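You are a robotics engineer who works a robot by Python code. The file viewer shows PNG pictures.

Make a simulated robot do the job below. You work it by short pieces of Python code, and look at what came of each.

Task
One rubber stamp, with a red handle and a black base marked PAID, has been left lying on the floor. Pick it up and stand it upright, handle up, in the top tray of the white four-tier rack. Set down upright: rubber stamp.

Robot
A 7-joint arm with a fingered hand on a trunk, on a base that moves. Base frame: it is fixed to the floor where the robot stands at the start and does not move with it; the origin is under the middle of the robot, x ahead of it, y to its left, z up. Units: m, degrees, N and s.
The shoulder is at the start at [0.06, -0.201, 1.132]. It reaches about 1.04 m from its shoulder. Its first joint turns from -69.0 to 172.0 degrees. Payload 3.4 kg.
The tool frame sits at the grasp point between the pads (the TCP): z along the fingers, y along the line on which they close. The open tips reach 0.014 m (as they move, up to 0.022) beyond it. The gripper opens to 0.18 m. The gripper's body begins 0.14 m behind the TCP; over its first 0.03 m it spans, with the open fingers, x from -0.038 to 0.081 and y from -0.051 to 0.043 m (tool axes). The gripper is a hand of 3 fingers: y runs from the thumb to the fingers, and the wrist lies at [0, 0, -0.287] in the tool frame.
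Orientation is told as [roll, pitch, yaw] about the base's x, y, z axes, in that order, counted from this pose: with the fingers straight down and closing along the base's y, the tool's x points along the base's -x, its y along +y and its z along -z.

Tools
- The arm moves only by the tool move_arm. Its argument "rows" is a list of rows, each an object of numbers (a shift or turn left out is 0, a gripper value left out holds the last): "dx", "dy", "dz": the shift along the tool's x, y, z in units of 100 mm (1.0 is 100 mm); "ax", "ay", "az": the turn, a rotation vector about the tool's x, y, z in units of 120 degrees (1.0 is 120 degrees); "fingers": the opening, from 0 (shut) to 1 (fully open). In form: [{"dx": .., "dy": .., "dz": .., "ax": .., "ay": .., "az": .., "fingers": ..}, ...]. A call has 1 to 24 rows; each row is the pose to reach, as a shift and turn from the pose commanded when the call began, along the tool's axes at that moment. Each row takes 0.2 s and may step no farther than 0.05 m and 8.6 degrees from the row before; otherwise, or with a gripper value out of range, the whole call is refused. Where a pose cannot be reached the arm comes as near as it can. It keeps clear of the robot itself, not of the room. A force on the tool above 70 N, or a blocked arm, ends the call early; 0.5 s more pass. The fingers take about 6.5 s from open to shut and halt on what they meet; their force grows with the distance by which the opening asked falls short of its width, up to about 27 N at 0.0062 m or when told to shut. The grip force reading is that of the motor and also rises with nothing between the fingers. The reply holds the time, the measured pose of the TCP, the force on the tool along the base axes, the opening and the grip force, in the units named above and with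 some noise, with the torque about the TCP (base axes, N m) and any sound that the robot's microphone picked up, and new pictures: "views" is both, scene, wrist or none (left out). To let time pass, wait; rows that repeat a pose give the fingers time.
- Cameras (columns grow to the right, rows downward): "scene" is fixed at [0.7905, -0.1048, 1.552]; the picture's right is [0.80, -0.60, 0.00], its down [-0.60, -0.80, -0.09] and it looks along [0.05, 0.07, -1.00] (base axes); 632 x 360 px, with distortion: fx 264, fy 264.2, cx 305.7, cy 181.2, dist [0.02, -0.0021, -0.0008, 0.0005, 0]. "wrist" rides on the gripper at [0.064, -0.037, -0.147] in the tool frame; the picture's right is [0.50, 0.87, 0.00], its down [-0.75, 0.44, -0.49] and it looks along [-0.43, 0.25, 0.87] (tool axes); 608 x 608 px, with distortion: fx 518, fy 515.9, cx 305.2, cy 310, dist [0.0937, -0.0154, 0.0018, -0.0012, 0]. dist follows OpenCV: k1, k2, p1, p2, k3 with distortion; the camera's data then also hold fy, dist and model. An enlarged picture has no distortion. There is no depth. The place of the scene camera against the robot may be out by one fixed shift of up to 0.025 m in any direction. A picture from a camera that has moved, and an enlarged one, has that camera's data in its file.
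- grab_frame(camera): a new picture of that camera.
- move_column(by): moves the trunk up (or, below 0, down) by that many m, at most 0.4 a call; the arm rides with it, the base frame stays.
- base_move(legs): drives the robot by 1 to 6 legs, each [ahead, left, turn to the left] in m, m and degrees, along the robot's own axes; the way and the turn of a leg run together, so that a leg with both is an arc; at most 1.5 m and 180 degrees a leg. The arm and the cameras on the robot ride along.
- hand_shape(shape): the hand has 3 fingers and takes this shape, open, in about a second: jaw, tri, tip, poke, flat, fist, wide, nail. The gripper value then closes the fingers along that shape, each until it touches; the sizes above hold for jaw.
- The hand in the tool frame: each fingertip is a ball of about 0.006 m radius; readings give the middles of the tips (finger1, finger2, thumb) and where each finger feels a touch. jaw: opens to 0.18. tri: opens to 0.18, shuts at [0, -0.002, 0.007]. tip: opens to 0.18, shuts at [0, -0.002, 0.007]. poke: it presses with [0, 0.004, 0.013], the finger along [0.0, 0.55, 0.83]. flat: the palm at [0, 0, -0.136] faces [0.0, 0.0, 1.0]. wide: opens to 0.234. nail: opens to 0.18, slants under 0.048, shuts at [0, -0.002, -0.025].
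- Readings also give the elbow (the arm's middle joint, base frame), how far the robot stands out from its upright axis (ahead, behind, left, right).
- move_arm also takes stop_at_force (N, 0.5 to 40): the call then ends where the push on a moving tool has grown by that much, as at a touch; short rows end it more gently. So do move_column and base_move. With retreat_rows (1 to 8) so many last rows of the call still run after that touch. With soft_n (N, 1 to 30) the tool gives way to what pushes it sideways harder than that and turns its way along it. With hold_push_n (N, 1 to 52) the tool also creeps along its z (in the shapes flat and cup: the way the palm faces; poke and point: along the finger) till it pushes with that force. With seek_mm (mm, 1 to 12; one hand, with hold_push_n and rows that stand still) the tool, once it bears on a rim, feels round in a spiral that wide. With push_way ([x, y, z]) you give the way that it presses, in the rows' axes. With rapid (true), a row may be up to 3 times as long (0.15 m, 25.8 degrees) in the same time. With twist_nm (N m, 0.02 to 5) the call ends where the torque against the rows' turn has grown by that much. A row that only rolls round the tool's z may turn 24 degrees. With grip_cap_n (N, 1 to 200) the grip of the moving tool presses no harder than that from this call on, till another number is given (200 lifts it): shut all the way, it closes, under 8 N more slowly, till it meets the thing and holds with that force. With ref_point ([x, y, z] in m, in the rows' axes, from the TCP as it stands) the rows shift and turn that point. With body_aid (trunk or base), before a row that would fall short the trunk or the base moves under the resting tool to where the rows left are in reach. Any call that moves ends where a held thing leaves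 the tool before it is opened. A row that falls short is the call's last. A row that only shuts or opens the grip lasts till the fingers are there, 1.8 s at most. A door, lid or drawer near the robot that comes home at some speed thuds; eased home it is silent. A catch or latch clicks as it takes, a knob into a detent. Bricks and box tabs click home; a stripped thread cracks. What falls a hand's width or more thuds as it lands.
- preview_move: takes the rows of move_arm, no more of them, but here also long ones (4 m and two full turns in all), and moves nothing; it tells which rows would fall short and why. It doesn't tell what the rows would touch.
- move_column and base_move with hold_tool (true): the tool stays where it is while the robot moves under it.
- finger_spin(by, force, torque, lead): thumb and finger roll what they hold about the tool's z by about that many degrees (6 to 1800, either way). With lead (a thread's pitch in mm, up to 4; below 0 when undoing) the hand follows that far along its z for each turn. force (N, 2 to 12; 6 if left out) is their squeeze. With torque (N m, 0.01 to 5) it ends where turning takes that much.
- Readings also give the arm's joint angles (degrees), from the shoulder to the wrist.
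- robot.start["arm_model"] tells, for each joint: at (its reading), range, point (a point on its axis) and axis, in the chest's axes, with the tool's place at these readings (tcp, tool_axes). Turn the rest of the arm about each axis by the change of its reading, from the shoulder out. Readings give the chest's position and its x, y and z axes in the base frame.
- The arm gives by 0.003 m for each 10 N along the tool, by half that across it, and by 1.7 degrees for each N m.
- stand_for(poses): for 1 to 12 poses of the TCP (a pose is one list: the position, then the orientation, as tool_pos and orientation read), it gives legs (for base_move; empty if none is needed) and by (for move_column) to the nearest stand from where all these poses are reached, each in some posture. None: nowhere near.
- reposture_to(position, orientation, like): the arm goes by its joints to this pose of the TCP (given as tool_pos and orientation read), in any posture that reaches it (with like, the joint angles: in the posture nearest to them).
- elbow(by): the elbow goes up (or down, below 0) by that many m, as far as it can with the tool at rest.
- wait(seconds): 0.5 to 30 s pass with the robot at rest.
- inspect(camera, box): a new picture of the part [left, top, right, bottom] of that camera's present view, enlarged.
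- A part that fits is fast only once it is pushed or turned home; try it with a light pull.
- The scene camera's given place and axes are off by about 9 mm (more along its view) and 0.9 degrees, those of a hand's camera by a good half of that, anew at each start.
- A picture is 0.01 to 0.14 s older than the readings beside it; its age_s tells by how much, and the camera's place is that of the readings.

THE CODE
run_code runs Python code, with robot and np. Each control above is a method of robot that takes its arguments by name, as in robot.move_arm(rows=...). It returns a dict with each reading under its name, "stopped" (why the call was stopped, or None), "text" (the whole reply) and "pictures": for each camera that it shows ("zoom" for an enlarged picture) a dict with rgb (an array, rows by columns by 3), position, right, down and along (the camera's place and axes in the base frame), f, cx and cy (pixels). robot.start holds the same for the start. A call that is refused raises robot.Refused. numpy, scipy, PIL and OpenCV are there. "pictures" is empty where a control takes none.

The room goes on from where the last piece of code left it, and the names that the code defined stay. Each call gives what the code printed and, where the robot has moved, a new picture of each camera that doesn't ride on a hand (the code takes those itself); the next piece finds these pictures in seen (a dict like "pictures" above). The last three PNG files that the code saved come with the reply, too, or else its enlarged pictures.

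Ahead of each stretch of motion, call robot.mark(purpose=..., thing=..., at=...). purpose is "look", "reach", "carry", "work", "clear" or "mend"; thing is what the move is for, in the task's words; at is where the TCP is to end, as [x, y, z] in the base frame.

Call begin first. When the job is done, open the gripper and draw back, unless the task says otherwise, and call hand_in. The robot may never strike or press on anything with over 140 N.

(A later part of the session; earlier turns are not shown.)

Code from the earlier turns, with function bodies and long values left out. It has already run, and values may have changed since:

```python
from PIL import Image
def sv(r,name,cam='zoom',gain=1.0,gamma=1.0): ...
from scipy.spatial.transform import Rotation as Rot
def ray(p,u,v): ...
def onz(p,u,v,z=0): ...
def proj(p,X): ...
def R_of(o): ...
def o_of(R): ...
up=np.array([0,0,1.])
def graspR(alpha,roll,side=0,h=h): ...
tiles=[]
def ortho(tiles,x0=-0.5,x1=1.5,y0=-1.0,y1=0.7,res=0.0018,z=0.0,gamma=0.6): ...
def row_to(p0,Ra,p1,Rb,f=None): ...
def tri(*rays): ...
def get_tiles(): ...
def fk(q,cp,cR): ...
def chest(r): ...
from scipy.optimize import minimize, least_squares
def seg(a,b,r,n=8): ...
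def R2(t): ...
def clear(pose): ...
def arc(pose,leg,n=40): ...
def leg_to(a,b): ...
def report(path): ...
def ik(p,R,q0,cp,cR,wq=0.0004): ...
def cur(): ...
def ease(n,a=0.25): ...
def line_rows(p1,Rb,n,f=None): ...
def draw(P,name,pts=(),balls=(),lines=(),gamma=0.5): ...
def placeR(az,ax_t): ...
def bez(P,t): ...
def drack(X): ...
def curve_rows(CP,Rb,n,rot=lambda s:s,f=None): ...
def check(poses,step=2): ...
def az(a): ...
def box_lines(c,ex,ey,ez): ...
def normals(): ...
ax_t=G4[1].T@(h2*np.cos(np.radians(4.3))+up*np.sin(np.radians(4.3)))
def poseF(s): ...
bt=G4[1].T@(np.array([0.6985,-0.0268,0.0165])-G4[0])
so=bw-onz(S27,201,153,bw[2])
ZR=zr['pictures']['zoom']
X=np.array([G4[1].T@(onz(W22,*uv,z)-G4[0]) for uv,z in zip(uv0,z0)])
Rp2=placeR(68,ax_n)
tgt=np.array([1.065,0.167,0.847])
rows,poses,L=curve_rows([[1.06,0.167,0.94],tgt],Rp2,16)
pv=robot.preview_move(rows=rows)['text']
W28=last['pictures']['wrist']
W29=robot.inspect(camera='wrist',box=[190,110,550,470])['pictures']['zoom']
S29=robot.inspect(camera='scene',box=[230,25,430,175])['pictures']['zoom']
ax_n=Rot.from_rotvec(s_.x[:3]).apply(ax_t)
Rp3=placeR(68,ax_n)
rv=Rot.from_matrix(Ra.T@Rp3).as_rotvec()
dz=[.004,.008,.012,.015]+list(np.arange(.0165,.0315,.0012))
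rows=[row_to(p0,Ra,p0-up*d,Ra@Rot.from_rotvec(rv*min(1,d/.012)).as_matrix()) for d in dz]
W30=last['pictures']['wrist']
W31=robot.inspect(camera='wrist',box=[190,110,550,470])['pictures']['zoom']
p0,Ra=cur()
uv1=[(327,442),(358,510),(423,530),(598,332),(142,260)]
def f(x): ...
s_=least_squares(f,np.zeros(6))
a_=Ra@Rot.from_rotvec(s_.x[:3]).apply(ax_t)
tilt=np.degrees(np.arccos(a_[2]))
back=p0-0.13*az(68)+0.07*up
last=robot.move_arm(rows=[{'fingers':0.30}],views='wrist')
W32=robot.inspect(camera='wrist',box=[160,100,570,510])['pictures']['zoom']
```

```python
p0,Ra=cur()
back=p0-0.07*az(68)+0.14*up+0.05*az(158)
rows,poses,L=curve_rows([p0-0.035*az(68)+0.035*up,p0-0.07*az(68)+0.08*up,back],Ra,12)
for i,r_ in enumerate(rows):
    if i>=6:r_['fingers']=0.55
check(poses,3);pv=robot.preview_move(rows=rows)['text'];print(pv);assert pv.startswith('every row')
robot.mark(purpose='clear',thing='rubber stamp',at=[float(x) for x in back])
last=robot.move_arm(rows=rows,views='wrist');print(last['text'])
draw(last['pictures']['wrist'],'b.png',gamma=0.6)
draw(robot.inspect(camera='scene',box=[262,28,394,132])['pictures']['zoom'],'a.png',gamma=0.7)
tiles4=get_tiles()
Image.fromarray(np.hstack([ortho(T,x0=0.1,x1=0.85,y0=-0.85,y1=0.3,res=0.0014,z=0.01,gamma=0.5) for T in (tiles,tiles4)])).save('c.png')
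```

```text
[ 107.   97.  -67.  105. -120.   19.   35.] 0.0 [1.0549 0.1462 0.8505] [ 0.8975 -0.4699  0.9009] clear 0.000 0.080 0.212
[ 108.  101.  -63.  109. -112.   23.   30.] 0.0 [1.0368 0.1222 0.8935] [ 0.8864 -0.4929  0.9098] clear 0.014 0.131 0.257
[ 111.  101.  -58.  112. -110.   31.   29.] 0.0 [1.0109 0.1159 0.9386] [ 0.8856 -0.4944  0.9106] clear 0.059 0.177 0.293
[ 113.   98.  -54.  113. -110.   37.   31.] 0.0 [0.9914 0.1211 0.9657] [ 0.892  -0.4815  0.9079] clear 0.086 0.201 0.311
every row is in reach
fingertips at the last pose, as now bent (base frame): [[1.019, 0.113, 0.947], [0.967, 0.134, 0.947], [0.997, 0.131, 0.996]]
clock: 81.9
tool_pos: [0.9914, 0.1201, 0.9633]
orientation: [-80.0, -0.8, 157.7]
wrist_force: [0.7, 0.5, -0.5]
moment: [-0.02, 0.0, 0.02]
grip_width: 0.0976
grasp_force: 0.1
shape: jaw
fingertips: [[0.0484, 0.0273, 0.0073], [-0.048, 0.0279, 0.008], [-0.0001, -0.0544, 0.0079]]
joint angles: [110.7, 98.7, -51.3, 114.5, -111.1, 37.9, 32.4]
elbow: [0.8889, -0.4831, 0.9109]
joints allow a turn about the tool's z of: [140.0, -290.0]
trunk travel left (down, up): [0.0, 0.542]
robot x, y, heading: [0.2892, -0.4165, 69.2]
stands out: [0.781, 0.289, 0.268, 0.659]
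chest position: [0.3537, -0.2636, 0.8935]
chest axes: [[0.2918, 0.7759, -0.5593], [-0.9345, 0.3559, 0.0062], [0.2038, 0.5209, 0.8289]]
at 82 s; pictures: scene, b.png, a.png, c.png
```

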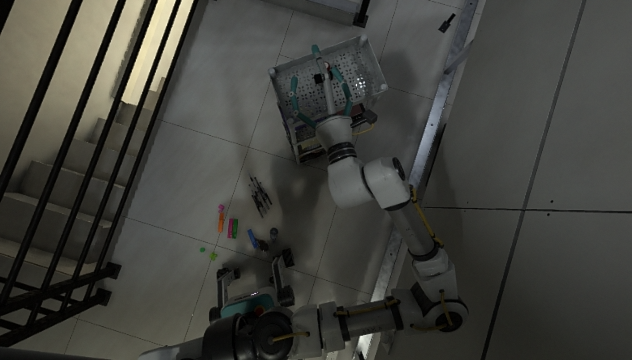

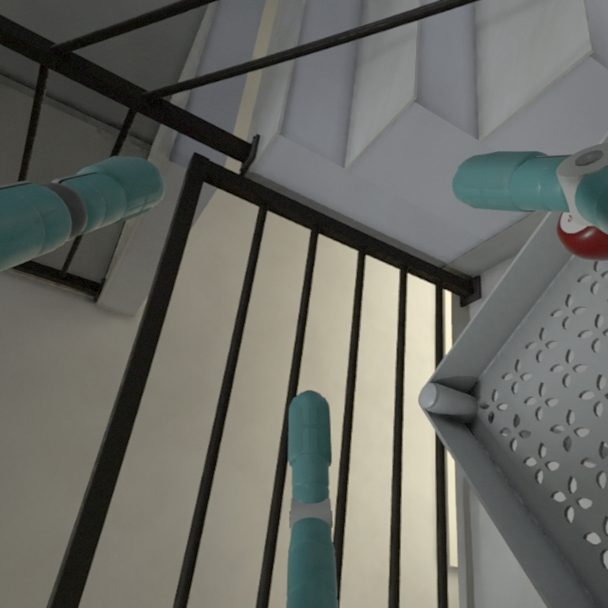

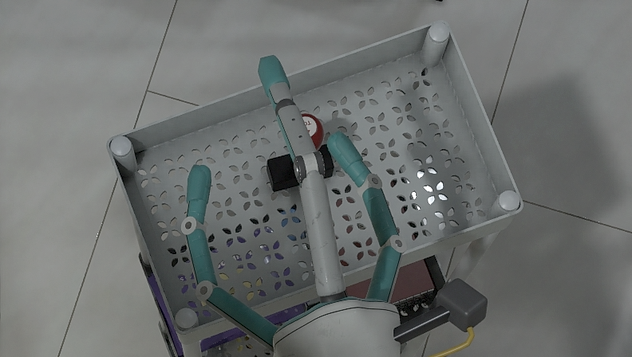

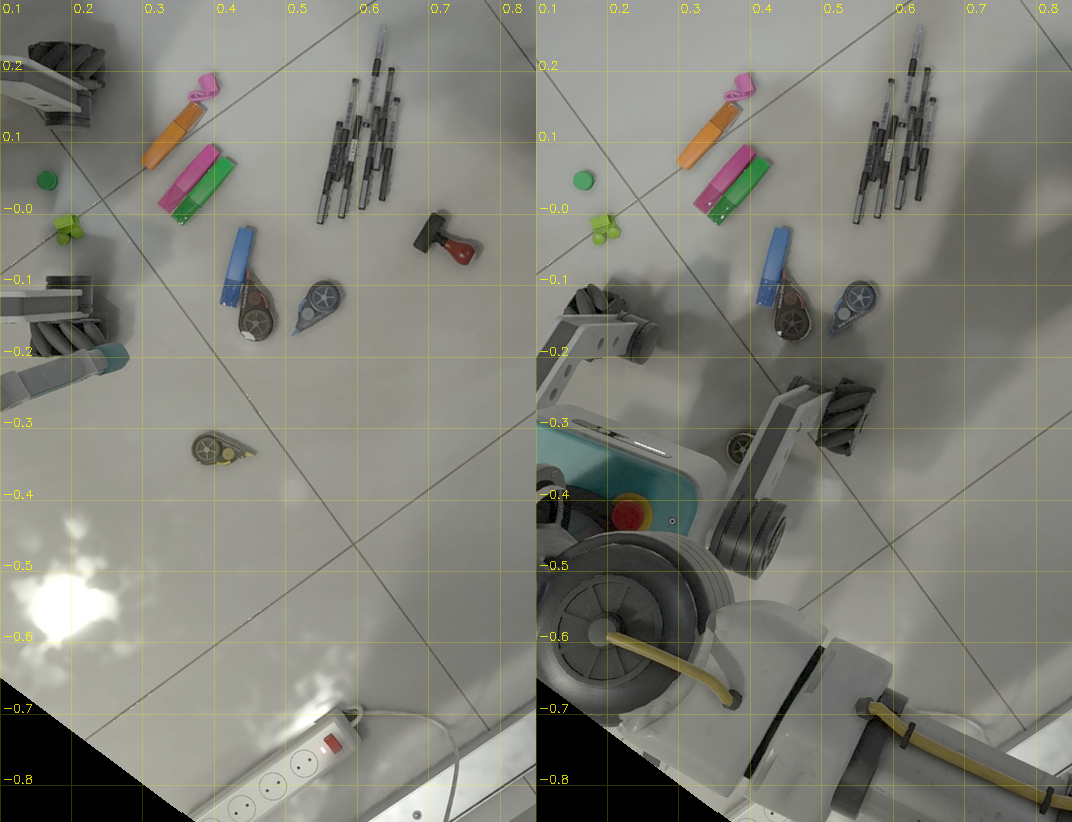

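```python
o,d=ray(ZR,307,125);top,e=tri(ray(last['pictures']['wrist'],575,220),(o+so,d));base=onz(ZR,299,166,0.773)+so
p0,Ra=cur();print(top,e,base,'nearest fingertip',min(np.linalg.norm(p0+Ra@np.array(t)-top) for t in last['fingertips']))
```

```text
[1.0668 0.1642 0.8346] [0.002, 0.002] [1.0645 0.163  0.773 ] nearest fingertip 0.12036646614991736
at 82 s; pictures: none, as the robot has not moved
```

Request:
hand_in()

```text
Handed in.
```

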